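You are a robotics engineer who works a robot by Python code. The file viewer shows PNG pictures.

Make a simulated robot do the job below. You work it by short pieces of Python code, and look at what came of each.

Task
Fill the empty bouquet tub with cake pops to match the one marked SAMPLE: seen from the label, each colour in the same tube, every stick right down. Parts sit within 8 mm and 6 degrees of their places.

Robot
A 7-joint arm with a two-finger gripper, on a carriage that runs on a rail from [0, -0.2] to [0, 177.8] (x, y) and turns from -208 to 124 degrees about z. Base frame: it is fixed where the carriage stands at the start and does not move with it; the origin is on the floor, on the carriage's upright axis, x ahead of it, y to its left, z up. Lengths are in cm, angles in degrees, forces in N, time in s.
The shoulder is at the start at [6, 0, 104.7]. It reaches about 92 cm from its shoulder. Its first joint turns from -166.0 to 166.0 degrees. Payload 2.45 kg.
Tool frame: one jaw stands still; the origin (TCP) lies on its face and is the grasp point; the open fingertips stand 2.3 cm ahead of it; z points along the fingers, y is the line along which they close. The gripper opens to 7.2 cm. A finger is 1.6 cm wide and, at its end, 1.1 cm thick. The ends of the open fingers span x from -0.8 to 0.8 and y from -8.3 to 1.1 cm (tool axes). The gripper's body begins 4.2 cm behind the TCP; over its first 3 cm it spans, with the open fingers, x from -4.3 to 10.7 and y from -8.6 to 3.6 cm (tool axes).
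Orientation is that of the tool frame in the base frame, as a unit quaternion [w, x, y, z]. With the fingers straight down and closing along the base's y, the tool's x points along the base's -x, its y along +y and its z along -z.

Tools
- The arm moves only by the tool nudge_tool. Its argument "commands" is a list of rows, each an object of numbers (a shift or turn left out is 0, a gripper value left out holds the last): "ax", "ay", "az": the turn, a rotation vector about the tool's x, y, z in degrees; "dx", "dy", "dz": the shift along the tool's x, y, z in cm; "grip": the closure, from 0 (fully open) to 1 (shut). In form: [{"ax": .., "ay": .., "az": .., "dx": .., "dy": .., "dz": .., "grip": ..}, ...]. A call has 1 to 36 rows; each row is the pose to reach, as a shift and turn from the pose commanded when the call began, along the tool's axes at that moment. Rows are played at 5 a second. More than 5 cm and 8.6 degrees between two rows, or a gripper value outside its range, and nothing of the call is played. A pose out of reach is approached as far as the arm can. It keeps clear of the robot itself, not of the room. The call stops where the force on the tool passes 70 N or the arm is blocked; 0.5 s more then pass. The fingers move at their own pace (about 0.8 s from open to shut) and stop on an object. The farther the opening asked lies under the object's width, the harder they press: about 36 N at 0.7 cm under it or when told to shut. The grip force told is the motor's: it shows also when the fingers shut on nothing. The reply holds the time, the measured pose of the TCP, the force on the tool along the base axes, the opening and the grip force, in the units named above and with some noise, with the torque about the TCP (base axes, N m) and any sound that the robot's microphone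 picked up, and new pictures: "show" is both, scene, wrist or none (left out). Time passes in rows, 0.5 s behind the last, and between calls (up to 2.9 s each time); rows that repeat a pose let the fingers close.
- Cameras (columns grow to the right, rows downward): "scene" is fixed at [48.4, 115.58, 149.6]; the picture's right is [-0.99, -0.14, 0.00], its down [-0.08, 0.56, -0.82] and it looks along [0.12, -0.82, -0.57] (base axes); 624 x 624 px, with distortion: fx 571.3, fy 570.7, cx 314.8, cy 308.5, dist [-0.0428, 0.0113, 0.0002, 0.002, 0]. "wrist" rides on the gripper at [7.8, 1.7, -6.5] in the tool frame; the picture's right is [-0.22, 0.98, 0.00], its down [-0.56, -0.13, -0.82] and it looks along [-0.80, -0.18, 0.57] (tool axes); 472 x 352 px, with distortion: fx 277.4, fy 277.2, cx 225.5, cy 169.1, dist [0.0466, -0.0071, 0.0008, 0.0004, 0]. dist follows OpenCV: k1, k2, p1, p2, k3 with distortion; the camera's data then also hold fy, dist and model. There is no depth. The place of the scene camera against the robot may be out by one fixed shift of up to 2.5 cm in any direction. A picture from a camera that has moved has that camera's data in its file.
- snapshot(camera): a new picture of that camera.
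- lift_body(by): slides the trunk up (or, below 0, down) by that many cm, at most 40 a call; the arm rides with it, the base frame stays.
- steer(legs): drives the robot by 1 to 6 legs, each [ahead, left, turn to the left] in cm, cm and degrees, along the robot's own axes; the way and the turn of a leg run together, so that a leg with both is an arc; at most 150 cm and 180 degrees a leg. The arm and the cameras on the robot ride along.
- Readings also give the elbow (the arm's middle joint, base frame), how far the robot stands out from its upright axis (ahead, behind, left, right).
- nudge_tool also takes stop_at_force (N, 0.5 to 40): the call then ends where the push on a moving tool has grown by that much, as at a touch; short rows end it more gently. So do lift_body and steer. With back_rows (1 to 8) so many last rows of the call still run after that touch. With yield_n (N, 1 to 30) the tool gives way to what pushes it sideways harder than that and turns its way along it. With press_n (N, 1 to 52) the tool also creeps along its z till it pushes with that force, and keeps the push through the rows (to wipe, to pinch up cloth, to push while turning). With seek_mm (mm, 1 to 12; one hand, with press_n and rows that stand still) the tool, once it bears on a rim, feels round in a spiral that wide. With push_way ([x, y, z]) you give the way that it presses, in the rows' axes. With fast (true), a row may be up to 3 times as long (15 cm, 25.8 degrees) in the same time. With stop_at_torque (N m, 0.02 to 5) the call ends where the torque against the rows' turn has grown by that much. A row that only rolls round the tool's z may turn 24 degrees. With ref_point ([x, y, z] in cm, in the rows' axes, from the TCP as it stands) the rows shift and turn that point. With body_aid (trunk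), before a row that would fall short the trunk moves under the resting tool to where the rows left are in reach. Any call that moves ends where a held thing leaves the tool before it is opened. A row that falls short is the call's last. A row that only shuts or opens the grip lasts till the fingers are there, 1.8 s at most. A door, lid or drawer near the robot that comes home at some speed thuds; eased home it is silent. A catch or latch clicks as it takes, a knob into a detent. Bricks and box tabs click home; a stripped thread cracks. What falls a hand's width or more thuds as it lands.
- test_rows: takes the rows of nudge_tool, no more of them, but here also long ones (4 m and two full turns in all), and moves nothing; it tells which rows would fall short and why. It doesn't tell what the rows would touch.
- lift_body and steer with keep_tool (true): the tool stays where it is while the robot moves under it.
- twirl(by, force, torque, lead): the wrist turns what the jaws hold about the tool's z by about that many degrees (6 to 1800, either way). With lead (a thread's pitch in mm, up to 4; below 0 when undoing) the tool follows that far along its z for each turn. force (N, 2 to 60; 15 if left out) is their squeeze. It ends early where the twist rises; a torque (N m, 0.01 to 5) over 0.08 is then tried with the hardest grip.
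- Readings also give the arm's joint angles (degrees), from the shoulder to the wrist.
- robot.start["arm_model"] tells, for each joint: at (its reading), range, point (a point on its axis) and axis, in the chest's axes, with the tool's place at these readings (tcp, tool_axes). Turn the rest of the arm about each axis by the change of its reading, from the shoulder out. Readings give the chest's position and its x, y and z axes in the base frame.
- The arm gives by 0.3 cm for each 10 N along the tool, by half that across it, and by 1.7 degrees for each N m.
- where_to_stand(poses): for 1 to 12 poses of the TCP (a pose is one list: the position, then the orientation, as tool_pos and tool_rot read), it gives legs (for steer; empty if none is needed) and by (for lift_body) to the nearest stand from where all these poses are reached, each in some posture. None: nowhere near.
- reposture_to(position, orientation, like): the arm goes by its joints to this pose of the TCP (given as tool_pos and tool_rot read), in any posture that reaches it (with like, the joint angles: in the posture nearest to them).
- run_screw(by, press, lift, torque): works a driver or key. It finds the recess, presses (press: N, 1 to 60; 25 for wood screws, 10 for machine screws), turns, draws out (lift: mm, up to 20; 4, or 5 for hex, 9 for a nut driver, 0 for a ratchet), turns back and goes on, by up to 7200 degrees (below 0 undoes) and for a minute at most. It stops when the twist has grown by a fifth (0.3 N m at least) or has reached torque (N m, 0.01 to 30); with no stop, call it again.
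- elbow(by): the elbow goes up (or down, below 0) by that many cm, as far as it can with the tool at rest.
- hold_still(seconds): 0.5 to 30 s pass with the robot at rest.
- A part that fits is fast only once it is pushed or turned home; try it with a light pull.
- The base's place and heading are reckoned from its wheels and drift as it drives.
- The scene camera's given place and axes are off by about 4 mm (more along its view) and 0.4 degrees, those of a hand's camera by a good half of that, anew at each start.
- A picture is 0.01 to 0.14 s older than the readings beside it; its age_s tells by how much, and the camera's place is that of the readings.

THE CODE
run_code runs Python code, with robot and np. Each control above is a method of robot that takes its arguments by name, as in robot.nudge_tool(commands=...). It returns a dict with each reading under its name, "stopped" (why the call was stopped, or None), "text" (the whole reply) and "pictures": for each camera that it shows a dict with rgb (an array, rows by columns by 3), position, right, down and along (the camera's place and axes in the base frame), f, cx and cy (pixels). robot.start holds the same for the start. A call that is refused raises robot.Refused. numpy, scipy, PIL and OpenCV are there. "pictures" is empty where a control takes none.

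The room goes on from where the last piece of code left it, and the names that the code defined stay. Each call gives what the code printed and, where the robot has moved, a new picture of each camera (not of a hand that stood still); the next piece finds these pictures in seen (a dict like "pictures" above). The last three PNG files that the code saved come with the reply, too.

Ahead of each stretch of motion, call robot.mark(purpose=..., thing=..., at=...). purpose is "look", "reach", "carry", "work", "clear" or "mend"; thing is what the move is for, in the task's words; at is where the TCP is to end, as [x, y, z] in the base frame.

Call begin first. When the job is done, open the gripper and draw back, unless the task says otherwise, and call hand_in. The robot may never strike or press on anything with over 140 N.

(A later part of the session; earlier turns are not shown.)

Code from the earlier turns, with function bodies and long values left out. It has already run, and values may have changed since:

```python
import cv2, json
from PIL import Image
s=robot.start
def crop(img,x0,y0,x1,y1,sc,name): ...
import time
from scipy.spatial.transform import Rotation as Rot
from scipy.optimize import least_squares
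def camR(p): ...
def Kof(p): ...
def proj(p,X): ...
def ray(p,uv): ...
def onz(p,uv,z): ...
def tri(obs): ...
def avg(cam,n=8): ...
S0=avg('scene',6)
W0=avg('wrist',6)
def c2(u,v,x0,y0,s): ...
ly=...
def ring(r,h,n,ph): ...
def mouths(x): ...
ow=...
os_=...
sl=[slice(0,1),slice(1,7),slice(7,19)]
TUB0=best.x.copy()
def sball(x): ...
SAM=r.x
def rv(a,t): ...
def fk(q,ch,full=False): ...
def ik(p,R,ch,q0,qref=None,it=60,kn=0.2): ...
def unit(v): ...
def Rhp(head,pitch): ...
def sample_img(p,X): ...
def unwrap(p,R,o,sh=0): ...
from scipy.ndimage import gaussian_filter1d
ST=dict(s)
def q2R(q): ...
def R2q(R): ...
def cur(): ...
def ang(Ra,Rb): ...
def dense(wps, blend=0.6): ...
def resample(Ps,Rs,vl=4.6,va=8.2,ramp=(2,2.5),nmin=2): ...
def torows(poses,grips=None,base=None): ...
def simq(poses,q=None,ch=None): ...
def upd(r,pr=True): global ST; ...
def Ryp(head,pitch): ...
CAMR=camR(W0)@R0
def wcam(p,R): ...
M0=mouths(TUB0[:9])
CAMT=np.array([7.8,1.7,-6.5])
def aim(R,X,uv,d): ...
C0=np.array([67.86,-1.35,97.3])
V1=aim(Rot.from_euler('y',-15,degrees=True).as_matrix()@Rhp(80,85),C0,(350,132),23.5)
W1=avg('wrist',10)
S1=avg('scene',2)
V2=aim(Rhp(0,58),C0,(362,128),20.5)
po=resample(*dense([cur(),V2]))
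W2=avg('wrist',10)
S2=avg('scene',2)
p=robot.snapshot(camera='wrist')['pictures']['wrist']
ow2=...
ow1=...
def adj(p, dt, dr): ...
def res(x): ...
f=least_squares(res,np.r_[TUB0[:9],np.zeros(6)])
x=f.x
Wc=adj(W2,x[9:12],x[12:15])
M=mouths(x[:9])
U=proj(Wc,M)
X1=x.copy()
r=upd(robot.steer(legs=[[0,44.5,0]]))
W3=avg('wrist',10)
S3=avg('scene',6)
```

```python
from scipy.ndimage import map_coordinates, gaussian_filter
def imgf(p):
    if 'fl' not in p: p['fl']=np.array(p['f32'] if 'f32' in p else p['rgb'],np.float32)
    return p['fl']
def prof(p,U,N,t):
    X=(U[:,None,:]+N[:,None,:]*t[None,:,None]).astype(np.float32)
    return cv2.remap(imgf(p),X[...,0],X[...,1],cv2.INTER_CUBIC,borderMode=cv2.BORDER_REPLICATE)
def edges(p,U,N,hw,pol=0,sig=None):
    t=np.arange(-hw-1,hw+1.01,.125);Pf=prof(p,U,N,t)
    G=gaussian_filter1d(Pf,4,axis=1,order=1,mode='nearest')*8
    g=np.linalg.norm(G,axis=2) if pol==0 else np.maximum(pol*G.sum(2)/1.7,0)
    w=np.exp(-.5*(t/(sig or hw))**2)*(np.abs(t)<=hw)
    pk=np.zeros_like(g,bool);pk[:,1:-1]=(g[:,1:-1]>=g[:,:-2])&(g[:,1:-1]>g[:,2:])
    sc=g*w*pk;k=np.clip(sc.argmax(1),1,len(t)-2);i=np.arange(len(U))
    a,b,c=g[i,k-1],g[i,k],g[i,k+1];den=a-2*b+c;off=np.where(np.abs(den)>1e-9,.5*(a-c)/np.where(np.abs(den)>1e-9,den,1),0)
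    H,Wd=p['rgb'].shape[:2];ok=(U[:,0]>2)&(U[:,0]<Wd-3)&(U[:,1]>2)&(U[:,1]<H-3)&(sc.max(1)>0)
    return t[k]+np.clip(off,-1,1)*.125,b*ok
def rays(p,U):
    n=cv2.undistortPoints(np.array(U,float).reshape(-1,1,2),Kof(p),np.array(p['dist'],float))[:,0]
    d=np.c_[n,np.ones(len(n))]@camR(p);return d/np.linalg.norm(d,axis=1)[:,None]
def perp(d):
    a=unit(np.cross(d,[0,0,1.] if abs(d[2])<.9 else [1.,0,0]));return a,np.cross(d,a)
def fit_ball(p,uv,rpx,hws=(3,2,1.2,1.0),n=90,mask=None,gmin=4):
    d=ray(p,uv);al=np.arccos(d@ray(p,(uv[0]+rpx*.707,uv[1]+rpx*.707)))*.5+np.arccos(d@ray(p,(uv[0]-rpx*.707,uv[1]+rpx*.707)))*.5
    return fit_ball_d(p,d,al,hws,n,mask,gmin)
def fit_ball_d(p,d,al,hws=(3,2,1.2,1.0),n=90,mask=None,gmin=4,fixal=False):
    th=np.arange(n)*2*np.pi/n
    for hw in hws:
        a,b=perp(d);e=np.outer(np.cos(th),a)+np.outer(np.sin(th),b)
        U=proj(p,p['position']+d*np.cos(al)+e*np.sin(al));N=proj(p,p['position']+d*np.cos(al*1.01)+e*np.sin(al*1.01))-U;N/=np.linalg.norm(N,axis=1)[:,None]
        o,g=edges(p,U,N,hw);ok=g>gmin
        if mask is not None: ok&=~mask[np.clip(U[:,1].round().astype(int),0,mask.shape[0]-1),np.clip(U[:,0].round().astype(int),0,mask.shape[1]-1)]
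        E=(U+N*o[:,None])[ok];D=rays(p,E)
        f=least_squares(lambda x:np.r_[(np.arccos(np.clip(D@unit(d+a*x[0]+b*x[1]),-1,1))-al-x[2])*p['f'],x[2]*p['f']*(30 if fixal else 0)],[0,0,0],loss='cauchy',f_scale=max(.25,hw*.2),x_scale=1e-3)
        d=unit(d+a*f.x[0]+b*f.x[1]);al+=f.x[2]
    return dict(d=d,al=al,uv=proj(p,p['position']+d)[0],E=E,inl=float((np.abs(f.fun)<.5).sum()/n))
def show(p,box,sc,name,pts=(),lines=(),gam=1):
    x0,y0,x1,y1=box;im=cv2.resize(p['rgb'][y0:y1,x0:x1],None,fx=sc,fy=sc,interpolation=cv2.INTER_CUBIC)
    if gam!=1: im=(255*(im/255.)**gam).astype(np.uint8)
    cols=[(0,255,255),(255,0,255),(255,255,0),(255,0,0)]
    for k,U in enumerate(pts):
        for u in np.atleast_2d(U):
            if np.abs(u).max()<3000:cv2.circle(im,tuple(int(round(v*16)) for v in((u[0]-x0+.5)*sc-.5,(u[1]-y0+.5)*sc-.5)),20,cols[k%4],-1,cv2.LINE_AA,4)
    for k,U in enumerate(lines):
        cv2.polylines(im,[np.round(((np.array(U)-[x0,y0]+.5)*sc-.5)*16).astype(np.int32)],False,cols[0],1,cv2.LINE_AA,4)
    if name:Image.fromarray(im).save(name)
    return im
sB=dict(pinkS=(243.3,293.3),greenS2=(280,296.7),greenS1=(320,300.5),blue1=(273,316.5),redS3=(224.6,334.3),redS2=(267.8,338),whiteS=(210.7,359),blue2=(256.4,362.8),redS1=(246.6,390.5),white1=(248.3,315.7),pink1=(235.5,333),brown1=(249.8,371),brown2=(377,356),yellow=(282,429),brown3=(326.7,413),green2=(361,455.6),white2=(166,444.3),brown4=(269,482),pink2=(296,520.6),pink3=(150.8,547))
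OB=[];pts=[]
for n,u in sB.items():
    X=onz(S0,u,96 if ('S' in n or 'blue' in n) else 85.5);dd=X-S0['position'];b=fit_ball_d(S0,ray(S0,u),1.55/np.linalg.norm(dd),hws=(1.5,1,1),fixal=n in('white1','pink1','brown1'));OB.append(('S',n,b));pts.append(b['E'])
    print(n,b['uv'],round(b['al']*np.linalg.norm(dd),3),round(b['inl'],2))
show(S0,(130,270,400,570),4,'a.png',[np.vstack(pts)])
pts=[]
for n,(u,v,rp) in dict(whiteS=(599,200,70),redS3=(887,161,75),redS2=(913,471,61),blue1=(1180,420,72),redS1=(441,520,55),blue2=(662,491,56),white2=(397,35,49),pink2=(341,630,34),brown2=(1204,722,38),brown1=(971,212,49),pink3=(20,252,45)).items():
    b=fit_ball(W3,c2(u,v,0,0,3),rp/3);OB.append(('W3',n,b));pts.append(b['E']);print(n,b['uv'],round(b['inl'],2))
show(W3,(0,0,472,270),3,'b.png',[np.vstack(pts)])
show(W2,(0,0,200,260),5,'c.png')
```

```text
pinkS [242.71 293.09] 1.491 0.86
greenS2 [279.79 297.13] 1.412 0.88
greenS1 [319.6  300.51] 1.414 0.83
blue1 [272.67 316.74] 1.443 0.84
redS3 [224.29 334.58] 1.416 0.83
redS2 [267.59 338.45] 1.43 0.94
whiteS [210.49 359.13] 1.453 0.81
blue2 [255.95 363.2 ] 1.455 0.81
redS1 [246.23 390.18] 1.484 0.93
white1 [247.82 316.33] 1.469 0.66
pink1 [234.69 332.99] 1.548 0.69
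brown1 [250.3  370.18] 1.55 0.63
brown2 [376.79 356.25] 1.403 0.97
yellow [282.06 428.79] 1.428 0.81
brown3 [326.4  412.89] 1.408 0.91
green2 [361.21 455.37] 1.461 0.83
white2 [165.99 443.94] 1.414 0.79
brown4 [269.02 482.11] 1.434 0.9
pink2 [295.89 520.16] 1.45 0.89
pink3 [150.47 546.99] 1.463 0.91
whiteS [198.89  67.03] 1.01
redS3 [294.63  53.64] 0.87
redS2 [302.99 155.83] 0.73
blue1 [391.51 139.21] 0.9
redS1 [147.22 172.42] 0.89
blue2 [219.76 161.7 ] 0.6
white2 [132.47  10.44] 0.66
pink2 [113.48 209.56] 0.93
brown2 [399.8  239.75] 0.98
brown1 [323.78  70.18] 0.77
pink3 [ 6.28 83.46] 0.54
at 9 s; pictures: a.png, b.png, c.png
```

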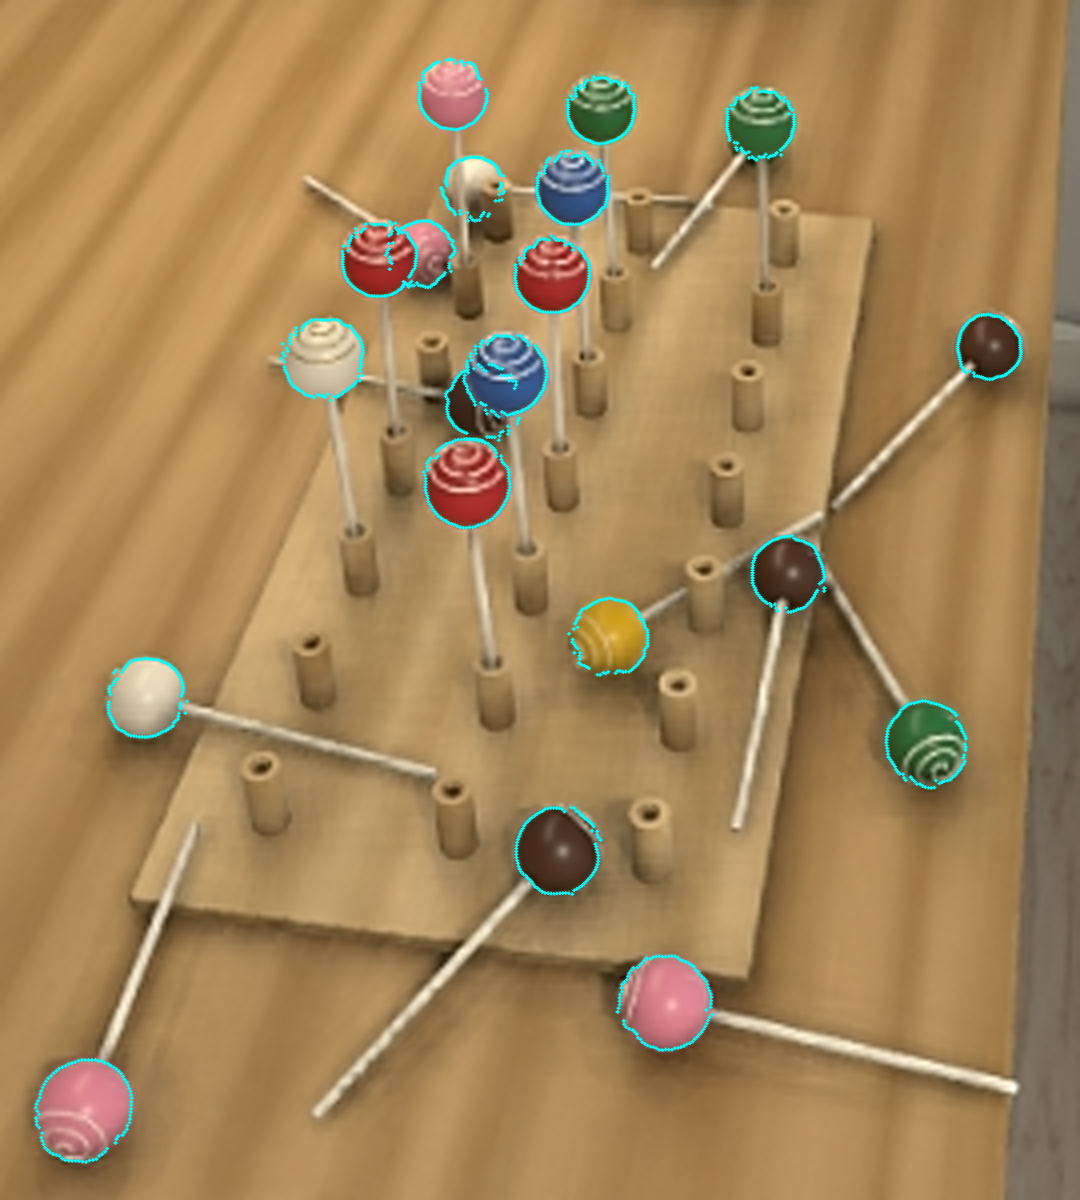

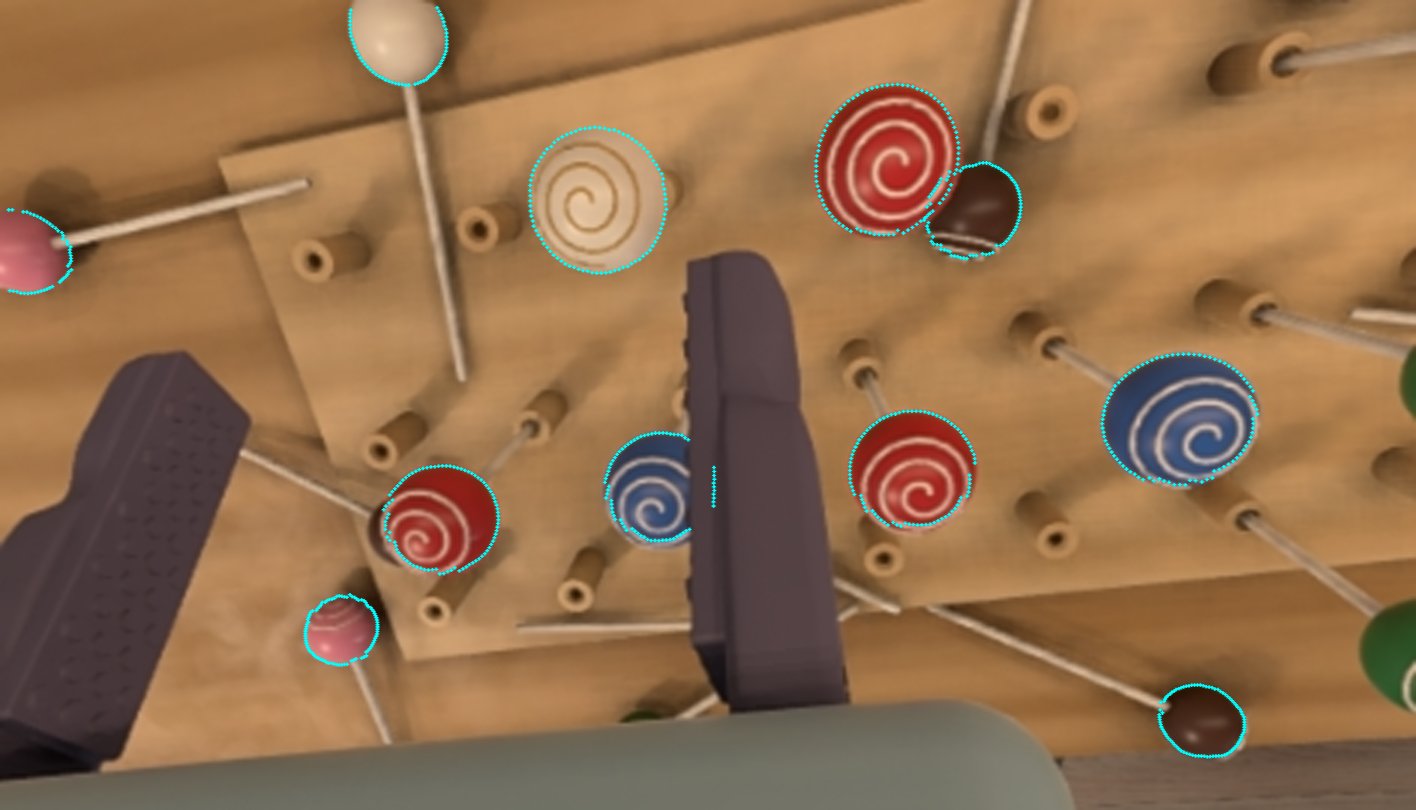

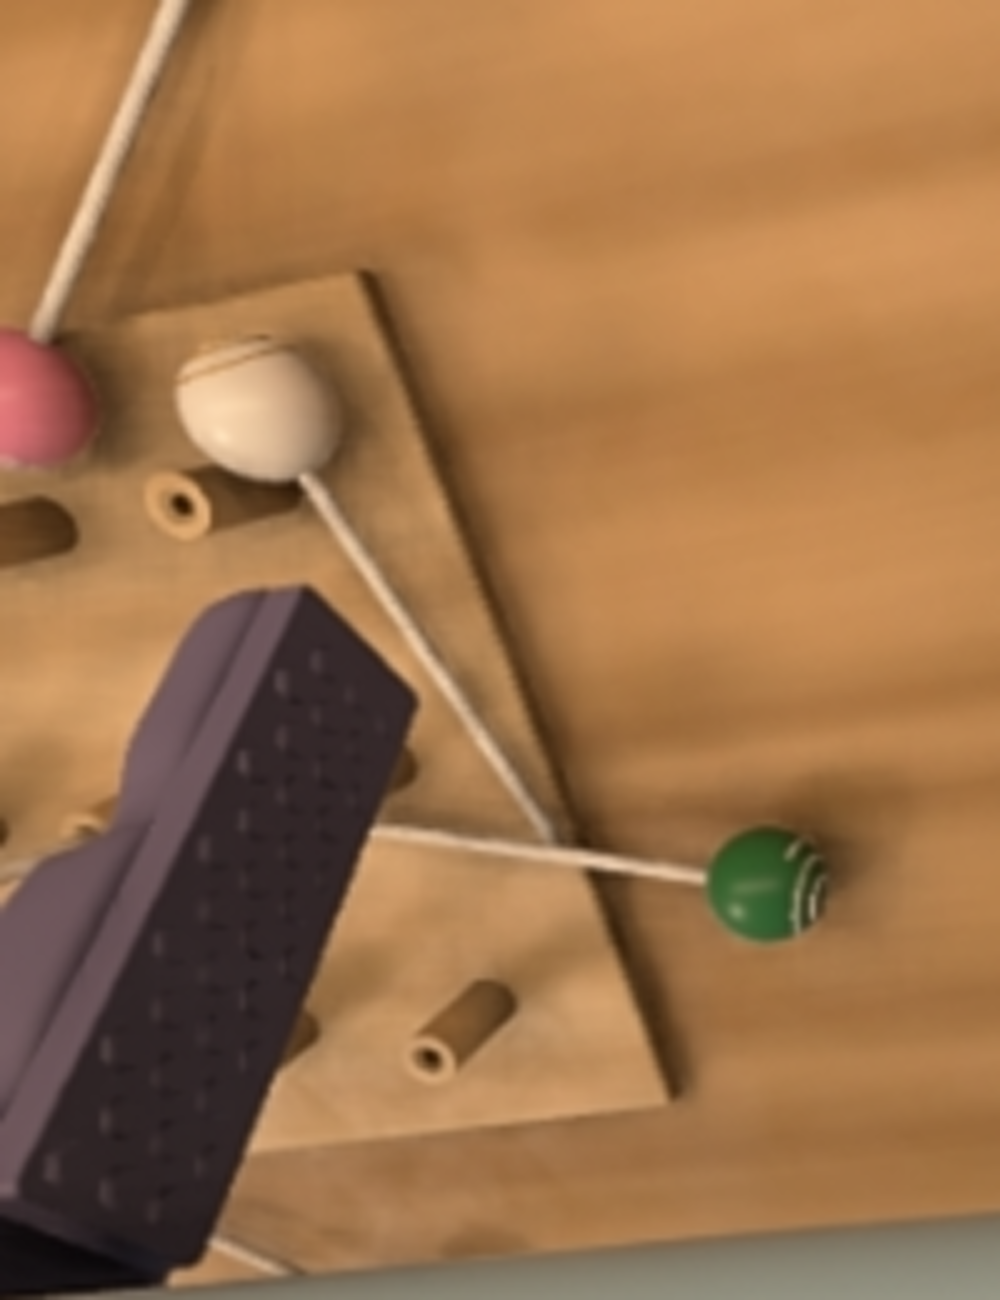

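```python
OB+= [('W2','white1',fit_ball(W2,c2(258,410,0,0,5),15)),('W2','green1',fit_ball(W2,c2(768,884,0,0,5),11.5)),('W2','pink1',fit_ball(W2,c2(10,398,0,0,5),15.5)),('W0','green1',fit_ball(W0,c2(427,370,380,0,8),10,hws=(2,1.5,1))),('W0','white1',fit_ball(W0,c2(578,800,380,0,8),8.7,hws=(2,1.5,1)))]
A7=lambda u,v:c2(u,v,195,275,7);A5=lambda u,v:c2(u,v,130,380,5);T3=lambda u,v:c2(u,v,0,0,3);T5=lambda u,v:c2(u,v,0,0,5)
OP=[('S',(0,0),A7(917,327)),('S',(1,0),A7(662,309)),('S',(2,0),A7(414,291)),('S',(0,2),A7(853,613)),('S',(2,2),A7(302,565)),('S',(0,3),A5(908,31)),('S',(0,4),A5(880,160)),('S',(0,5),A5(847,305)),('S',(0,6),A5(812,467)),('S',(1,6),A5(567,438)),('S',(2,6),A5(326,408)),('S',(2,5),A5(390,254)),
('W3',(2,6),T3(314,260)),('W3',(2,5),T3(480,228)),('W3',(2,2),T3(1050,112)),('W3',(1,6),T3(381,451)),('W3',(0,6),T3(435,610)),('W3',(0,5),T3(576,594)),('W3',(0,3),T3(884,557)),('W3',(0,2),T3(1056,538)),('W2',(2,0),T5(181,503)),('W2',(0,0),T5(429,1058))]
OC=[('W3',(1,1),T3(219,159)),('W3',(-1,1),T3(407,659)),('W2',(1,-1),T5(356,271)),('W2',(-1,-1),T5(668,1100)),('S',(1,1),A5(166,570)),('S',(-1,1),A5(936,668)),('S',(-1,-1),A7(1072,350))]
OT=[('W3','pink3',T3(308,184)),('W3','white2',T3(462,379)),('W3','brown3',T3(518,628)),('W3','yellow',T3(899,609)),('W3','brown2',T3(928,607)),('W3','green1',T3(1353,315)),('S','pink3',A5(245,483)),('S','white2',A5(543,416)),('S','brown3',A5(920,486)),('S','yellow',A5(1027,96)),('S','brown2',A5(1043,81)),('S','pink2',A5(1270,809)),('S','brown4',A5(395,843)),('S','green1',A7(689,431)),('S','white1',A7(790,322)),('S','pink1',A7(79,277)),('S','brown1',A7(17,598)),('W2','white1',T5(553,838)),('W0','pink1',c2(308,1018,380,0,8))]
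onboard=dict(white1=1,pink1=1,brown1=1,green1=0,brown2=0,yellow=1,brown3=1,green2=0,white2=0,brown4=1,pink2=0,pink3=0)
standing=dict(pinkS=(2,1),greenS2=(1,1),greenS1=(0,1),blue1=(1,2),redS3=(2,3),redS2=(1,3),whiteS=(2,4),blue2=(1,4),redS1=(1,5))
PV=dict(W0=W0,W1=W1,W2=W2,W3=W3,S=S0)
par={'tub':X1[:9],'he':X1[9:15],'sc':np.zeros(6),'drv':np.zeros(3),'rack':np.array([65.7,47.5,0,6.8,6,87.5,11,22,84.6]),'g':np.array([84.1,1.45,11.5,96.3])}
for n in ('W0','W1','W2','W3'):par[n]=np.zeros(6)
for n,u in sB.items(): par['b'+n]=onz(S0,u,96 if n in standing else 85.5)
for n,(b,t) in ly.items(): par['t'+n]=onz(S0,t,84.3)
keys=list(par);sz=np.cumsum([0]+[len(par[k]) for k in keys])
unp=lambda x:{k:x[sz[i]:sz[i+1]] for i,k in enumerate(keys)}
def cams(P):
    C={}
    for n,p in PV.items():
        if n=='S':c=adj(p,P['sc'][:3],P['sc'][3:])
        else:
            c=adj(p,P['he'][:3]+P[n][:3],P['he'][3:]+P[n][3:])
            if n!='W3':
                Rz=Rot.from_euler('z',P['drv'][2],degrees=True).as_matrix();c['position']=Rz@c['position']+[P['drv'][0],P['drv'][1],0]
                for k in('right','down','along'):c[k]=Rz@c[k]
        C[n]=c
    return C
def rackpt(rk,x,y,z): c,s_=np.cos(rk[2]),np.sin(rk[2]);return np.array([rk[0]+c*x-s_*y,rk[1]+s_*x+c*y,z])
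def peg(rk,cr): return rackpt(rk,(cr[0]-1)*rk[3],(cr[1]-3)*rk[4],rk[5])
FING=[((.8,0,2.3),T3(688,261)),((.8,-7.2,2.3),T3(187,353)),((-.8,-7.2,2.3),T3(251,418))]
def resB(x,det=False):
    P=unp(x);C=cams(P);zt,rb,L,zs=P['g'];rk=P['rack'];r={}
    M=mouths(P['tub']);t=[]
    for n,o in(('W0',ow),('W1',ow1),('W2',ow2),('S',os_)):
        U=proj(C[n],M)
        for k in range(3):
            for uv in o[k]:
                d=U[sl[k]]-uv;t+=list(d[np.argmin((d**2).sum(1))]/.3)
    r['tub']=t;t=[];t2=[]
    for v,n,b in OB:
        w=.3 if b['inl']>.75 else .7
        t+=list((proj(C[v],P['b'+n])[0]-b['uv'])/w);t2.append((np.arcsin(rb/np.linalg.norm(P['b'+n]-C[v]['position']))-b['al'])*C[v]['f']/w)
    r['ball']=t;r['rad']=t2
    r['peg']=np.concatenate([(proj(C[v],peg(rk,cr))[0]-uv)/.3 for v,cr,uv in OP])
    r['cor']=np.concatenate([(proj(C[v],rackpt(rk,c[0]*rk[6],c[1]*rk[7],rk[8]))[0]-uv)/.7 for v,c,uv in OC])
    r['tip']=np.concatenate([(proj(C[v],P['t'+n])[0]-uv)/.5 for v,n,uv in OT])
    r['z']=[(P['b'+n][2]-rb-(rk[8] if o else zt))/.04 for n,o in onboard.items()]+[(P['b'+n][2]-zs)/.03 for n in standing]
    r['len']=[(np.linalg.norm(P['b'+n]-P['t'+n])-L)/.03 for n in onboard]
    r['tz']=[(P['t'+n][2]-.2-rk[8])/.5 for n in onboard]+list((P['tgreen2'][:2]-[55,48.8])/1.)
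    r['st']=np.concatenate([(P['b'+n][:2]-peg(rk,cr)[:2])/.4 for n,cr in standing.items()])
    r['pri']=np.r_[P['he']/.25,P['sc'][:3]/1.5,P['sc'][3:]/.4,P['drv']/[.1,.7,.15],np.concatenate([P[n]/[.07,.07,.07,.13,.13,.13] for n in('W0','W1','W2','W3')])]
    return r if det else np.concatenate([np.ravel(v) for v in r.values()])
f=least_squares(resB,np.concatenate([par[k] for k in keys]),loss='soft_l1',f_scale=1.5);PB=unp(f.x)
for k,v in resB(f.x,True).items():print(k,np.sqrt(np.mean(np.square(v))).round(2),np.abs(v).max().round(1))
for k,v in PB.items():print(k,v)
ct=adj(wcam(np.zeros(3),np.eye(3)),PB['he'][:3],PB['he'][3:]);print(ct['position'])
for X,u in FING:print(proj(ct,X),proj(wcam(np.zeros(3),np.eye(3)),X),np.array(u))
```

```text
Traceback (most recent call last):
  File "code14", line 53, in <module>
    f=least_squares(resB,np.concatenate([par[k] for k in keys]),loss='soft_l1',f_scale=1.5);PB=unp(f.x)
  File "code14", line 42, in resB
    t+=list((proj(C[v],P['b'+n])[0]-b['uv'])/w);t2.append((np.arcsin(rb/np.linalg.norm(P['b'+n]-C[v]['position']))-b['al'])*C[v]['f']/w)
                       ~^^^^^^^
KeyError: 'bgreen1'
at 9 s; pictures: none, as the robot has not moved
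```

```python
par['bgreen1']=np.array([61.2,20,85.5])
keys=list(par);sz=np.cumsum([0]+[len(par[k]) for k in keys])
f=least_squares(resB,np.concatenate([par[k] for k in keys]),loss='soft_l1',f_scale=1.5);PB=unp(f.x)
for k,v in resB(f.x,True).items():print(k,np.sqrt(np.mean(np.square(v))).round(2),np.abs(v).max().round(1))
for k,v in PB.items():print(k,v)
ct=adj(wcam(np.zeros(3),np.eye(3)),PB['he'][:3],PB['he'][3:]);print(ct['position'])
for X,u in FING:print(proj(ct,X),proj(wcam(np.zeros(3),np.eye(3)),X),np.array(u))
```

```text
tub 0.86 2.9
ball 0.45 1.6
rad 0.78 2.2
peg 0.67 2.2
cor 0.62 1.4
tip 0.99 5.6
z 0.25 0.8
len 0.34 1.1
tz 0.74 1.5
st 0.53 0.9
pri 0.52 0.9
tub [67.76 -1.5  99.21  2.45 98.26  0.61  4.77 97.11 -0.18]
he [-0.2   0.23  0.22  0.06  0.15  0.13]
sc [ 0.45 -1.08 -0.84 -0.13 -0.2   0.19]
drv [-0.03 -0.14  0.06]
rack [65.95 46.68  0.    6.99  6.   87.51 10.88 21.89 84.57]
g [83.85  1.46 11.73 96.4 ]
W0 [ 0.01  0.04  0.   -0.08  0.12 -0.06]
W1 [-0.04 -0.02  0.02  0.11 -0.08 -0.04]
W2 [ 0.02 -0.    0.03 -0.06 -0.08  0.08]
W3 [-0.01  0.   -0.04  0.05  0.08  0.06]
bpinkS [72.95 34.33 96.4 ]
bgreenS2 [66.24 34.68 96.4 ]
bgreenS1 [59.25 34.76 96.4 ]
bblue1 [66.24 40.6  96.4 ]
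bredS3 [72.86 46.43 96.39]
bredS2 [65.86 46.45 96.39]
bwhiteS [73.22 52.67 96.41]
bblue2 [66.29 52.61 96.4 ]
bredS1 [66.25 58.58 96.41]
bwhite1 [74.47 27.12 86.04]
bpink1 [75.82 32.99 86.06]
bbrown1 [70.43 42.68 86.03]
bbrown2 [48.81 34.79 85.31]
byellow [62.2  55.35 86.02]
bbrown3 [55.9  51.04 86.04]
bgreen2 [49.77 58.28 85.31]
bwhite2 [79.21 60.35 85.32]
bbrown4 [62.09 65.57 86.04]
bpink2 [57.42 70.57 85.32]
bpink3 [75.07 77.21 85.31]
twhite1 [63.   25.16 84.81]
tpink1 [84.04 24.82 84.2 ]
tbrown1 [81.39 39.   84.04]
tgreen1 [64.81 30.85 85.18]
tbrown2 [54.68 44.88 84.17]
tyellow [55.06 46.14 84.67]
tbrown3 [56.19 62.7  84.77]
tgreen2 [55.4  48.01 84.76]
twhite2 [67.59 61.89 84.86]
tbrown4 [67.99 75.54 84.2 ]
tpink2 [45.77 71.68 84.75]
tpink3 [75.44 65.5  84.77]
bgreen1 [61.53 19.59 85.3 ]
[ 7.54  1.44 -6.56]
[[226.68  84.2 ]] [[222.53  91.61]] [229.    86.67]
[[ 61.86 114.22]] [[ 61.36 120.02]] [ 62.   117.33]
[[ 85.66 138.65]] [[ 84.8  143.43]] [ 83.33 139.  ]
at 9 s; pictures: none, as the robot has not moved
```

```python
HE=PB['he'].copy();SCA=PB['sc'].copy();CB=cams(PB)
def scam(p): return adj(p,SCA[:3],SCA[3:])
def wtrue(p,R,img=None):
    c=adj(wcam(p,R),HE[:3],HE[3:])
    for k in('fl','f32','rgb'):c.pop(k,None)
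    if img is not None:c['rgb']=img['rgb'];c['fl']=imgf(img)
    return c
def box(x0,x1,y0,y1,z0,z1,R=None): return (np.array([x0+x1,y0+y1,z0+z1])/2,np.array([x1-x0,y1-y0,z1-z0])/2,np.eye(3) if R is None else R)
def hand(w):
    B=dict(f1=box(-.8,.8,0,1.1,-.4,2.3),f2=box(-1.05,1.05,0,1.45,-4.2,-.4),m1=box(-.8,.8,-w-1.1,-w,-.4,2.3),m2=box(-1.05,1.05,-w-1.45,-w,-4.2,-.4),
      body=box(-2.1,2.1,-8.7,2.0,-8.2,-4.2),motor=box(-4.3,-2,-2,2,-9.8,-5.2),ft=box(-3.7,3.7,-3.7,3.7,-12.5,-8.2),wr=box(-4.5,4.5,-4.5,4.5,-22,-12.5),brk=box(3,8,0,2.4,-10,-7.6))
    B['cam']=(np.array([8.85,1.85,-7.3]),np.array([1.5,1.4,1.4]),CAMR.T);return B
SG=np.array([[i,j,k] for i in(-1,1) for j in(-1,1) for k in(-1,1)])
def corners(b): return b[0]+(SG*b[1])@b[2].T
def handlines(c,p,R,w,skip=()):
    L=[]
    for n,b in hand(w).items():
        if n in skip:continue
        X=corners(b)@R.T+p
        for i in range(8):
            for j in range(i):
                if np.abs(SG[i]-SG[j]).sum()==2:L.append(proj(c,np.linspace(X[i],X[j],5)))
    return L
st=S3['st'];show(S3,(170,150,330,360),5,'a.png',lines=handlines(scam(S3),np.array(st['tool_pos']),q2R(st['tool_rot']),7.2))
st=S1['st'];a=show(S1,(300,80,410,240),6,None,lines=handlines(scam(S1),np.array(st['tool_pos']),q2R(st['tool_rot']),7.2))
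b=show(S0,(440,0,550,160),6,None,lines=handlines(scam(S0),np.array(s['tool_pos']),q2R(s['tool_rot']),7.2));Image.fromarray(np.hstack([a,b])).save('b.png')
show(W2,(0,60,400,352),4,'c.png',lines=handlines(wtrue(np.zeros(3),np.eye(3)),np.zeros(3),np.eye(3),7.2,skip=('cam','brk','wr','ft','motor','body')),gam=.7);
```

```text
at 9 s; pictures: a.png, b.png, c.png
```

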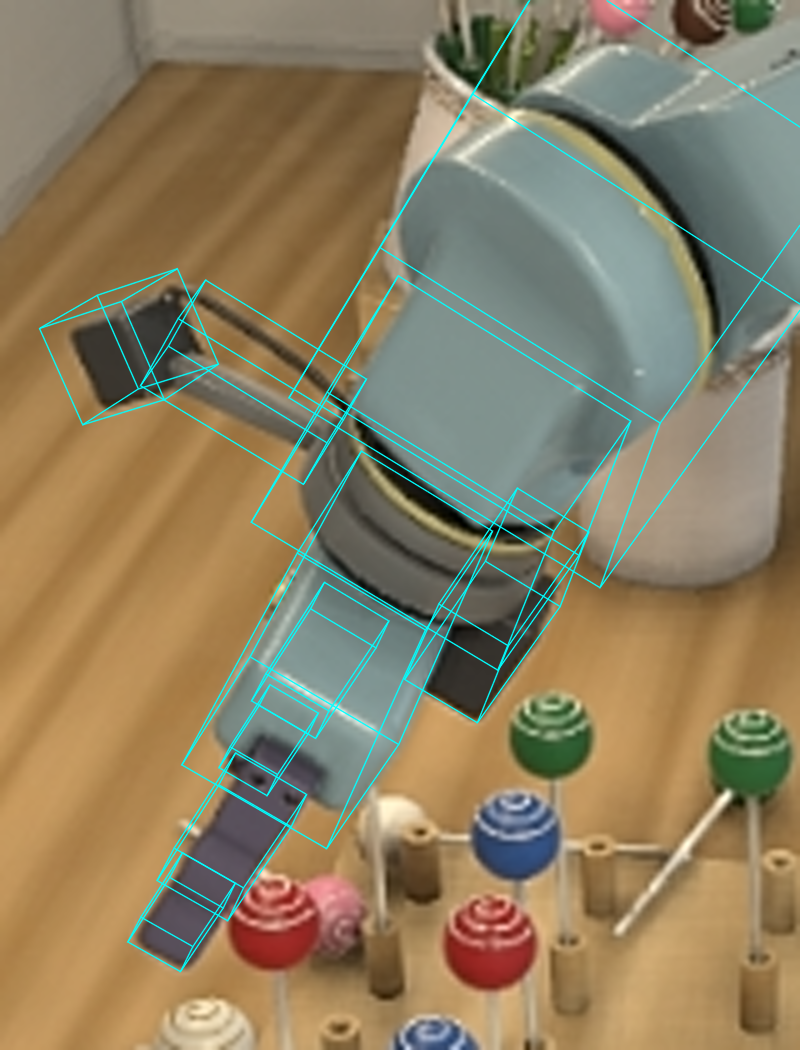

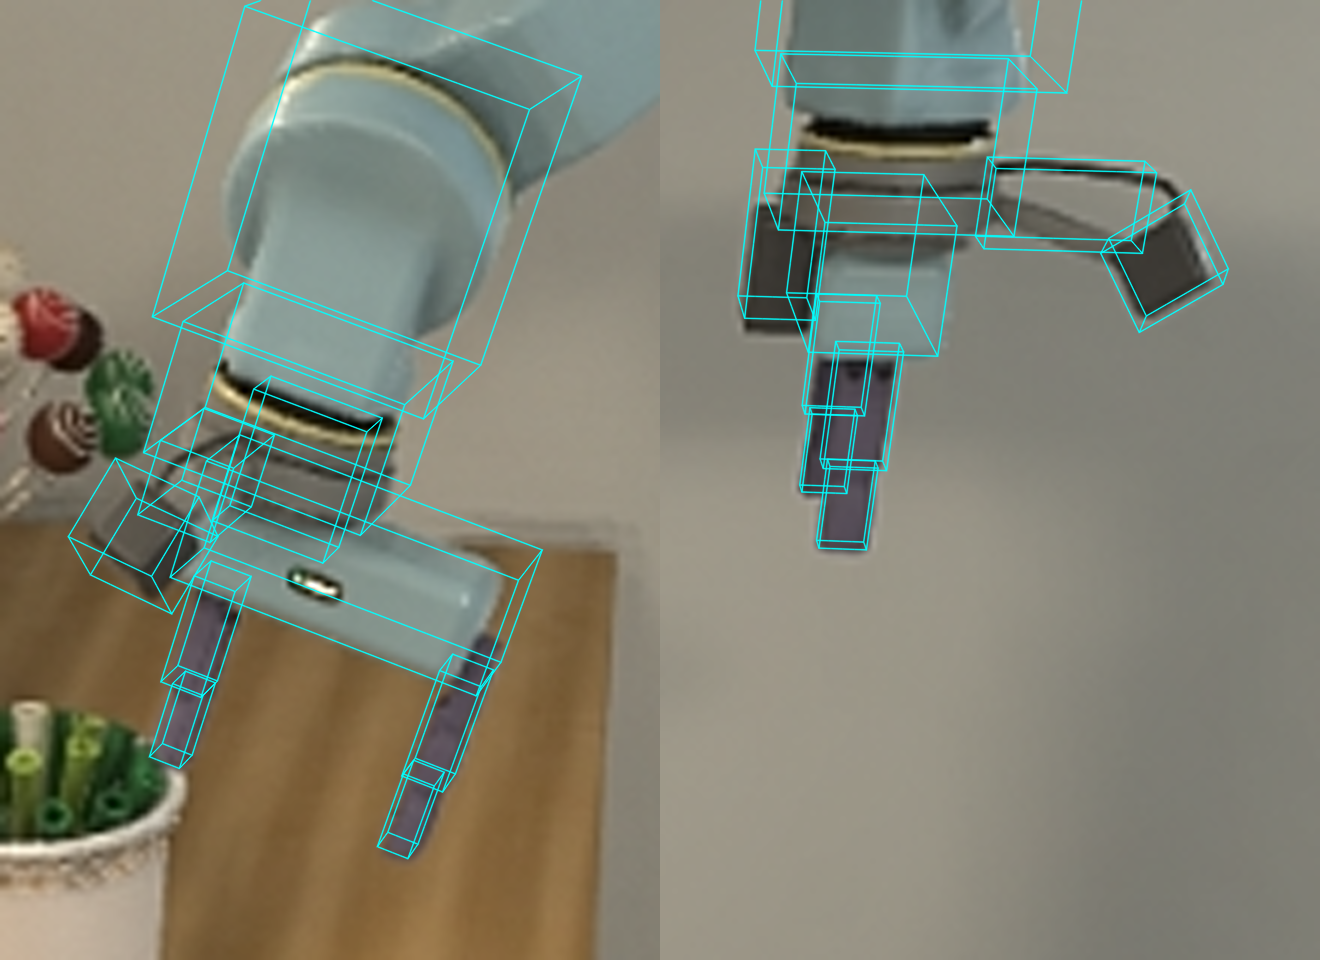

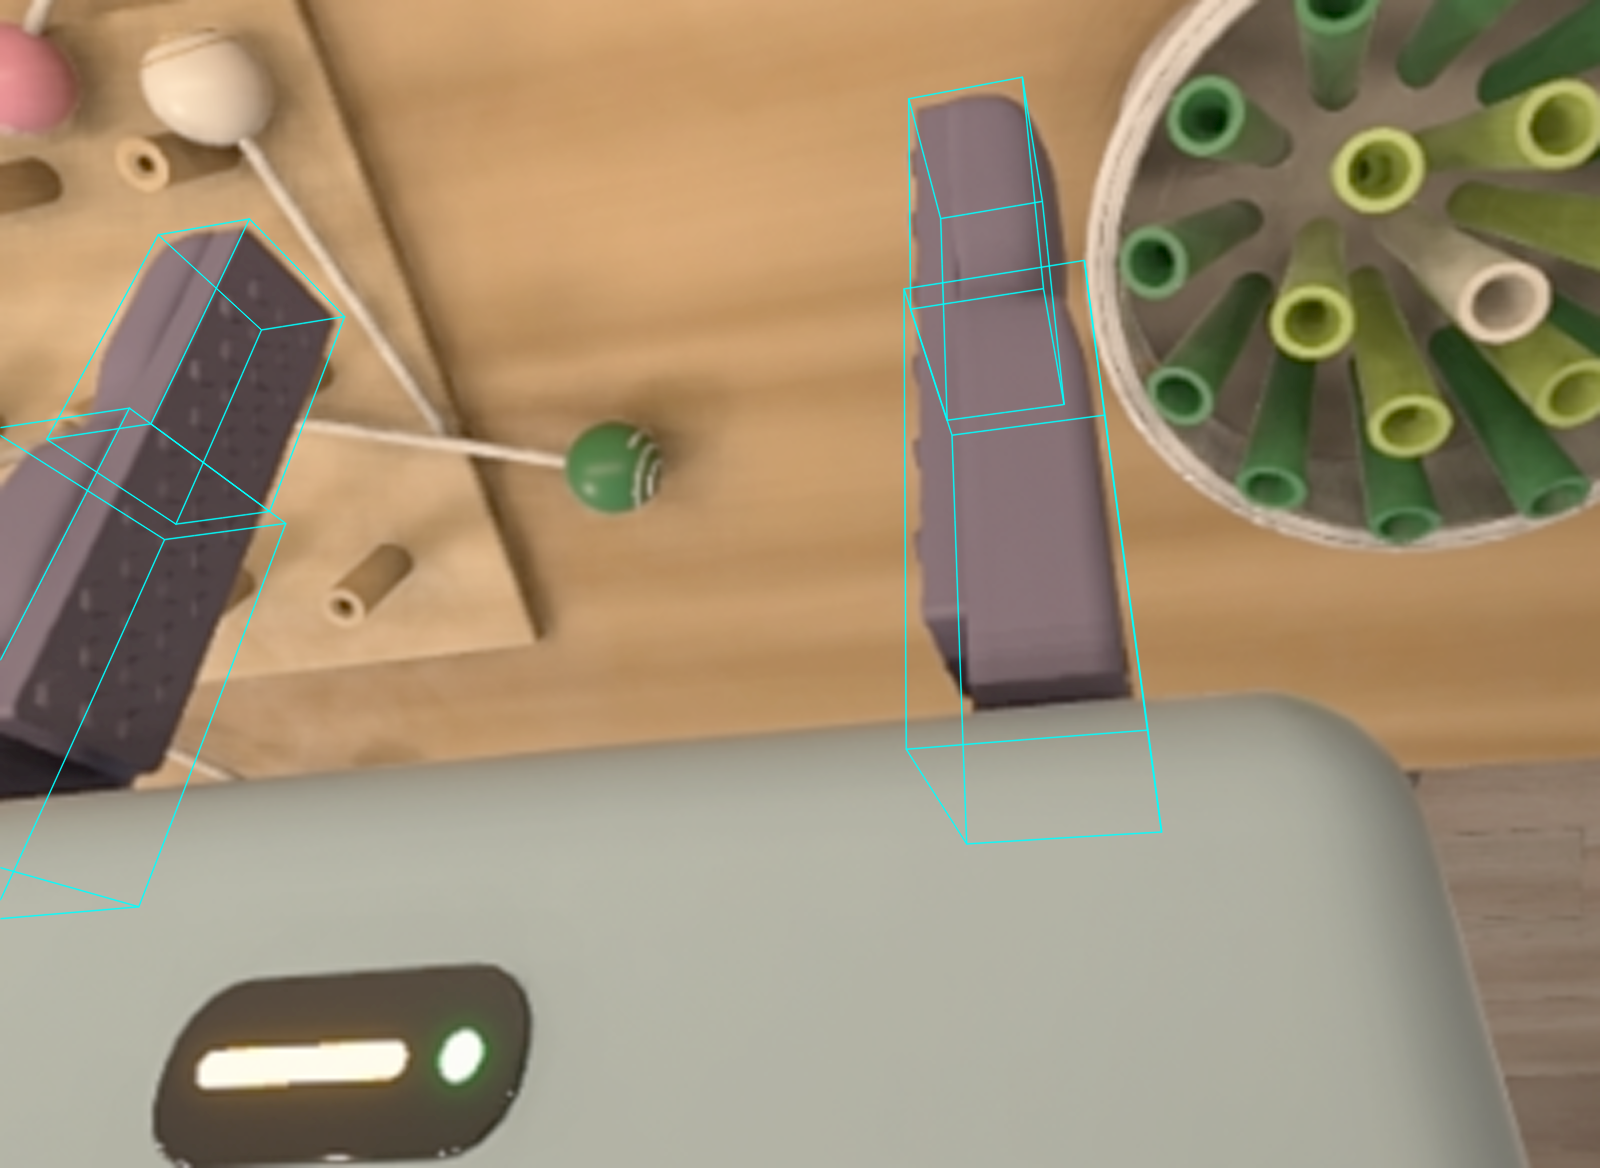

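```python
ZT=83.85;ZB=84.57;RB=1.47;LP=11.73;RK=PB['rack'].copy();DS=8.3
def hand(w):
    B=dict(f0=box(-.8,.8,0,1.05,1.6,2.3),f1=box(-.85,.85,0,1.3,-.4,1.6),f2=box(-1.05,1.05,0,1.45,-4.2,-.4),m0=box(-.8,.8,-w-1.05,-w,1.6,2.3),m1=box(-.85,.85,-w-1.3,-w,-.4,1.6),m2=box(-1.05,1.05,-w-1.45,-w,-4.2,-.4),
      body=box(-2.1,2.1,-7.9,1.9,-8.2,-4.2),motor=box(-4.3,-2,-2,2,-9.8,-4.9),ft=box(-3.4,3.4,-3.4,3.4,-12.5,-8.2),wr=box(-4.5,4.5,-4.5,4.5,-23,-12.5),brk=box(3,8,0,2.4,-10,-7.6))
    B['cam']=(np.array([8.85,1.85,-7.3]),np.array([1.55,1.4,1.4]),CAMR.T);return B
POPS={}
for n,cr in standing.items():
    b=PB['b'+n];t=peg(RK,cr).copy();t[2]=84.67;t[:2]-=(b[:2]-t[:2])*.15;POPS[n]=[b.copy(),b+unit(t-b)*LP]
for n in onboard: POPS[n]=[PB['b'+n].copy(),PB['t'+n].copy()]
POPS['pink2'][1][2]=84.05
TUB=dict(c=np.array([67.76,-1.5,99.21]),R=Rot.from_euler('z',np.degrees(PB['tub'][5])-35,degrees=True).as_matrix())
TL={'C':(0,0,0,0)}
for a_ in range(35,360,60):TL['i%d'%a_]=(a_,2.45,-.95,15)
for a_ in range(20,360,30):TL['o%d'%a_]=(a_,4.77,-2.10,30)
COL=dict(C='yellow',i275='red',i335='white',i35='red',i95='white',i155='red',i215='white',o290='green',o320='brown',o350='pink',o20='green',o50='pink',o80='brown',o110='brown',o140='pink',o170='green',o200='pink',o230='brown',o260='green')
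def tube(n,T=None):
    T=T or TUB;a,r,h,t=TL[n];a,t=np.radians([a,t]);e=np.array([np.cos(a),np.sin(a),0])
    return T['c']+T['R']@(e*r+[0,0,h]),T['R']@(e*np.sin(t)+[0,0,np.cos(t)])
SB=np.array(list(sball(SAM).values()))+[-.1,-.2,.5]
def obst(pops,ex=()):
    C=[];r=[];L=[]
    def add(X,rr,l):
        X=np.atleast_2d(X);C.extend(X);r.extend([rr]*len(X));L.extend([l]*len(X))
    for n,(b,t) in pops.items():
        if n in ex:continue
        add(b,RB+.05,n);add(np.linspace(b,t,24)[3:],.21,n+'_s')
    for c in range(3):
        for k in range(7):
            p=peg(RK,(c,k));add(np.linspace([p[0],p[1],ZB+.4],p-[0,0,.3],5),.68,'peg%d%d'%(c,k))
    for n in TL: add(tube(n)[0]-tube(n)[1]*.3,.68,'tube'+n)
    for h in (-3,-5,-8,-11,-14): add(ring(4.9+.09*(h+3),h,24,0)+TUB['c'],1.0,'tub')
    add(SB,1.7,'sample')
    return np.array(C),np.array(r),L
def floorz(X):
    c,s_=np.cos(RK[2]),np.sin(RK[2]);d=X[:,:2]-RK[:2];x=c*d[:,0]+s_*d[:,1];y=-s_*d[:,0]+c*d[:,1]
    return np.where((np.abs(x)<RK[6]+.25)&(np.abs(y)<RK[7]+.25),ZB,ZT)
def clear(p,R,w,O,held=None,floor=True,parts=None):
    C,r,L=O;X=(C-p)@R;best=(99,'')
    near=np.linalg.norm(X-[0,0,-6],axis=1)<24;Xn=X[near];rn=r[near];idx=np.nonzero(near)[0]
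    for n,b in hand(w).items():
        if parts is not None and not parts(n):continue
        if len(Xn):
            q=np.abs((Xn-b[0])@b[2])-b[1];d=np.linalg.norm(np.maximum(q,0),axis=1)+np.minimum(q.max(1),0)-rn;i=d.argmin()
            if d[i]<best[0]:best=(d[i],n+'-'+L[idx[i]])
        if floor:
            K=corners(b)@R.T+p;d=(K[:,2]-floorz(K)).min()
            if d<best[0]:best=(d,n+'-floor')
    if held is not None and len(Xn):
        H=np.linspace(held[0],held[1],20);hr=np.r_[RB,np.full(19,.2)]
        d=np.linalg.norm(H[:,None]-Xn[None],axis=2)-hr[:,None]-rn[None];i,j=np.unravel_index(d.argmin(),d.shape)
        if d[i,j]<best[0]:best=(d[i,j],'held-'+L[idx[j]])
    return round(float(best[0]),2),best[1]
def frame(u,n,a):
    n=unit(n-u*(n@u));a=np.radians(a);z=n*np.cos(a)+u*np.sin(a);x=-u*np.cos(a)+n*np.sin(a);return np.c_[x,np.cross(z,x),z]
isf=lambda n:n in('f0','f1','f2','m0','m1','m2')
def grasp_lying(pop,s_,a,psi,gap=.3,w=1.3,h=.15):
    b,t=pop;u=unit(t-b);n=rv(u,np.radians(psi))@unit(np.array([0,0,-1.])+u*u[2]);R=frame(u,n,a);G=b+u*s_
    zg=1.4
    K=np.array([[x,y,z] for x in(-.8,0,.8) for y,z in((0,2.3),(.85,2.3),(-w,2.3),(-w-.85,2.3),(-.4,2.3),(-1.25,2.3))])
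    for it in range(3):
        p=G-R@[0,-.2-gap,zg];X=K@R.T+p;d=(X[:,2]-floorz(X)).min();zg=max(1.4,zg+(h-d)/-R[2,2])
    return G-R@[0,-.2-gap,zg],R,zg
def grasp_stand(pop,s_,a,head,gap=.15,zg=1.2):
    b,t=pop;u=unit(t-b);R=frame(u,np.array([np.cos(np.radians(head)),np.sin(np.radians(head)),0]),a);return b+u*s_-R@[0,-.2-gap,zg],R,zg
def heldof(s_,a,zg):
    d=np.array([-np.cos(np.radians(a)),0,np.sin(np.radians(a))]);g=np.array([0,-.2,zg]);return g-d*s_,g+d*(LP-s_)
def ins_pose(tn,held,head,up,T=None):
    m,ax=tube(tn,T);d=unit(held[1]-held[0]);a=np.degrees(np.arcsin(d[2]))
    R=frame(-ax,np.array([np.cos(np.radians(head)),np.sin(np.radians(head)),0]),a);return m+ax*up-R@held[1],R
SH=np.array(ST['chest position'])+[6,0,0]
def wdist(p,R):
    wc=p-R[:,2]*18.16;return np.linalg.norm(wc-SH)
ORDER=[('o20','greenS1'),('o350','pink2'),('o320','brown3'),('o50','pinkS'),('i35','redS1'),('i335','whiteS'),('o290','green2'),('o80','brown2'),('i275','redS2'),('C','yellow'),('o260','green1'),('i95','white1'),('o110','brown4'),('i215','white2'),('i155','redS3'),('o230','brown1'),('o140','pink1'),('o200','pink3'),('o170','greenS2')]
def search_pick(n,pops,top=3):
    O=obst(pops,[n]);out=[]
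    if n in standing:
        for hd in range(-100,101,10):
            for a in(15,25,35):
                p,R,zg=grasp_stand(pops[n],4.2,a,hd);c=min(clear(p-R[:,2]*k,R,1.5,O) for k in(0,3));wd=wdist(p,R)
                out.append((min(c[0],2.5)-abs(hd)*.006-abs(a-25)*.01-max(0,wd-69)*.5,4.2,a,hd,zg,c,round(wd,1)))
    else:
        for s_ in(3.0,3.5,4,5,5.5,6,6.5,7):
            for a in(-20,-10,0,8,15,22):
                for psi in(-20,-10,0,10,20):
                    p,R,zg=grasp_lying(pops[n],s_,a,psi)
                    cf=clear(p,R,1.3,O,floor=False,parts=isf);cb=min(clear(p+[0,0,k],R,1.3,O,parts=lambda x:not isf(x)) for k in(0,3));wd=wdist(p,R)
                    out.append((min(cf[0],.7)*3+min(cb[0],2)-abs(psi)*.015+a*.008-abs(s_-3.6)*.05-max(0,zg-1.6)*3-max(0,wd-69.5)*.5,s_,a,psi,round(zg,2),cf,cb,round(wd,1)))
    return sorted(out,key=lambda x:-x[0])[:top]
t0=time.time();pops=dict(POPS)
for tn,n in ORDER:
    o=search_pick(n,pops,1)[0];held=heldof(o[1],o[2],o[4]);del pops[n];O=obst(pops);row=[]
    for hd in(-30,-15,0,15):
        c=min(clear(*ins_pose(tn,held,hd,up),.4 if up>-3 else 1.2,O) for up in(.8,-1.3,-3.4));row.append((hd,c[0],c[1],round(wdist(*ins_pose(tn,held,hd,0)))))
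    m,ax=tube(tn);pops['@'+tn]=[m+ax*DS,m+ax*(DS-LP)]
    print(tn,n,[float(np.round(v,2)) if not isinstance(v,tuple) else v for v in o]);print('     ',row)
print(time.time()-t0)
```

```text
o20 greenS1 [2.5, 4.2, 25.0, 0.0, 1.2, (3.2, 'f0-peg01'), 37.3]
      [(-30, 2.63, 'f0-tubeo20', 69), (-15, 2.63, 'f0-tubeo20', 70), (0, 2.63, 'f0-tubeo20', 72), (15, 2.63, 'f0-tubeo20', 76)]
o350 pink2 [4.27, 3.5, 22.0, 0.0, 1.54, (4.59, 'f2-peg06'), (2.07, 'cam-brown4'), 59.2]
      [(-30, -0.12, 'm2-@o20', 74), (-15, 0.64, 'm2-@o20', 75), (0, 1.06, 'm1-@o20_s', 78), (15, 1.22, 'm0-@o20_s', 81)]
o320 brown3 [4.04, 4.0, 15.0, -10.0, 1.6, (0.88, 'm2-peg04'), (2.57, 'body-blue2'), 46.8]
      [(-30, 0.92, 'm1-@o350_s', 73), (-15, 1.1, 'm0-@o350_s', 74), (0, 1.33, 'm0-@o350_s', 77), (15, 1.06, 'body-sample', 81)]
o50 pinkS [0.76, 4.2, 15.0, 70.0, 1.2, (1.28, 'body-greenS2'), 67.3]
      [(-30, 1.65, 'f0-@o20', 60), (-15, 1.48, 'f0-@o20', 61), (0, 1.43, 'f0-@o20', 63), (15, 1.52, 'f0-@o20', 66)]
i35 redS1 [2.5, 4.2, 25.0, 0.0, 1.2, (3.22, 'f0-peg15'), 45.3]
      [(-30, 1.21, 'm1-@o50_s', 63), (-15, 1.29, 'm0-@o50_s', 64), (0, 1.32, 'm0-@o50_s', 66), (15, 1.44, 'm0-@o50_s', 70)]
i335 whiteS [2.08, 4.2, 25.0, -70.0, 1.2, (3.09, 'body-blue2'), 66.1]
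      [(-30, 0.04, 'body-@i35', 68), (-15, 0.77, 'm1-@i35_s', 69), (0, 0.84, 'm1-@i35_s', 72), (15, 0.93, 'm0-@i35_s', 75)]
o290 green2 [4.27, 3.5, 22.0, 0.0, 1.4, (5.44, 'f1-peg04'), (4.74, 'cam-floor'), 46.1]
      [(-30, 1.19, 'f1-sample', 73), (-15, 1.05, 'f1-sample', 74), (0, 0.97, 'f1-sample', 77), (15, 0.74, 'f2-sample', 80)]
o80 brown2 [4.27, 3.5, 22.0, 0.0, 1.53, (5.99, 'm2-peg01'), (3.58, 'body-peg01'), 42.8]
      [(-30, 2.05, 'm0-@o50', 54), (-15, 2.01, 'f0-@o50', 55), (0, 1.76, 'f0-@o50', 57), (15, 1.56, 'f0-@o50', 60)]
i275 redS2 [2.5, 4.2, 25.0, 0.0, 1.2, (2.91, 'body-blue2'), 42.6]
      [(-30, 0.95, 'm0-@i335_s', 65), (-15, 1.07, 'm0-@i335_s', 67), (0, 1.39, 'm0-@i335', 70), (15, 1.59, 'm0-@i335', 73)]
C yellow [1.56, 6.5, 8.0, 20.0, 2.32, (0.74, 'm2-peg04'), (2.33, 'cam-blue2'), 48.7]
      [(-30, 0.68, 'f0-tubeC', 57), (-15, 0.68, 'f0-tubeC', 59), (0, 0.68, 'f0-tubeC', 62), (15, 0.68, 'f0-tubeC', 66)]
o260 green1 [4.27, 3.5, 22.0, 0.0, 1.4, (1.03, 'f0-white1_s'), (4.46, 'cam-floor'), 60.8]
      [(-30, 1.11, 'body-@C', 67), (-15, 1.49, 'm1-@i275_s', 69), (0, 1.51, 'm0-@i275_s', 71), (15, 1.7, 'm0-@i275_s', 74)]
i95 white1 [3.36, 3.5, 8.0, -10.0, 1.59, (0.71, 'm2-peg20'), (1.47, 'body-greenS2'), 69.7]
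      [(-30, 1.4, 'm1-@o80_s', 54), (-15, 1.5, 'm1-@o80_s', 56), (0, 1.58, 'm0-@o80_s', 58), (15, 1.66, 'f0-@i35', 62)]
o110 brown4 [4.2, 3.0, 22.0, 0.0, 1.62, (0.86, 'm2-peg16'), (2.86, 'cam-peg05'), 58.6]
      [(-30, 1.65, 'm0-@o80', 50), (-15, 1.91, 'm0-@o80', 51), (0, 1.95, 'f0-@i95', 53), (15, 2.01, 'f1-@i95', 56)]
i215 white2 [2.85, 3.0, -10.0, 0.0, 1.98, (0.87, 'f2-peg25'), (2.93, 'body-peg25'), 68.0]
      [(-30, 0.01, 'body-@o110', 56), (-15, 1.86, 'm0-@C_s', 58), (0, 2.1, 'motor-tub', 62), (15, 2.06, 'f0-@i275', 66)]
i155 redS3 [1.3, 4.2, 35.0, -90.0, 1.2, (1.94, 'ft-blue2'), 68.9]
      [(-30, 0.11, 'body-@o110', 55), (-15, 0.95, 'm0-@i95_s', 57), (0, 1.3, 'm0-@i95', 59), (15, 1.29, 'f2-@i215', 63)]
o230 brown1 [2.66, 6.0, 15.0, 0.0, 2.08, (0.96, 'm2-peg22'), (2.29, 'brk-blue1'), 68.5]
      [(-30, 0.79, 'm1-@i215_s', 58), (-15, 0.99, 'm0-@i215_s', 60), (0, 1.13, 'f0-tubeo230', 63), (15, 1.13, 'f0-tubeo230', 67)]
o140 pink1 [4.07, 3.0, 22.0, 0.0, 1.6, (2.19, 'm2-peg20'), (2.34, 'cam-blue1'), 69.9]
      [(-30, 1.4, 'm1-@o110', 48), (-15, 1.5, 'm0-@o110', 50), (0, 1.64, 'm0-@o110', 53), (15, 1.89, 'm0-@o110', 57)]
o200 pink3 [3.51, 3.0, 0.0, 20.0, 1.69, (7.61, 'm2-peg26'), (4.23, 'body-floor'), 69.3]
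      [(-30, 0.4, 'body-@o140', 54), (-15, 1.86, 'f0-@o230', 56), (0, 1.68, 'wr-floor', 60), (15, 1.46, 'wr-floor', 65)]
o170 greenS2 [2.49, 4.2, 25.0, 0.0, 1.2, (2.49, 'body-blue1'), 44.1]
      [(-30, 0.86, 'm1-@o140_s', 50), (-15, 0.9, 'm1-@o140_s', 52), (0, 0.95, 'm0-@o140_s', 56), (15, 1.09, 'm0-@o140_s', 60)]
9.529060363769531
at 9 s; pictures: none, as the robot has not moved
```

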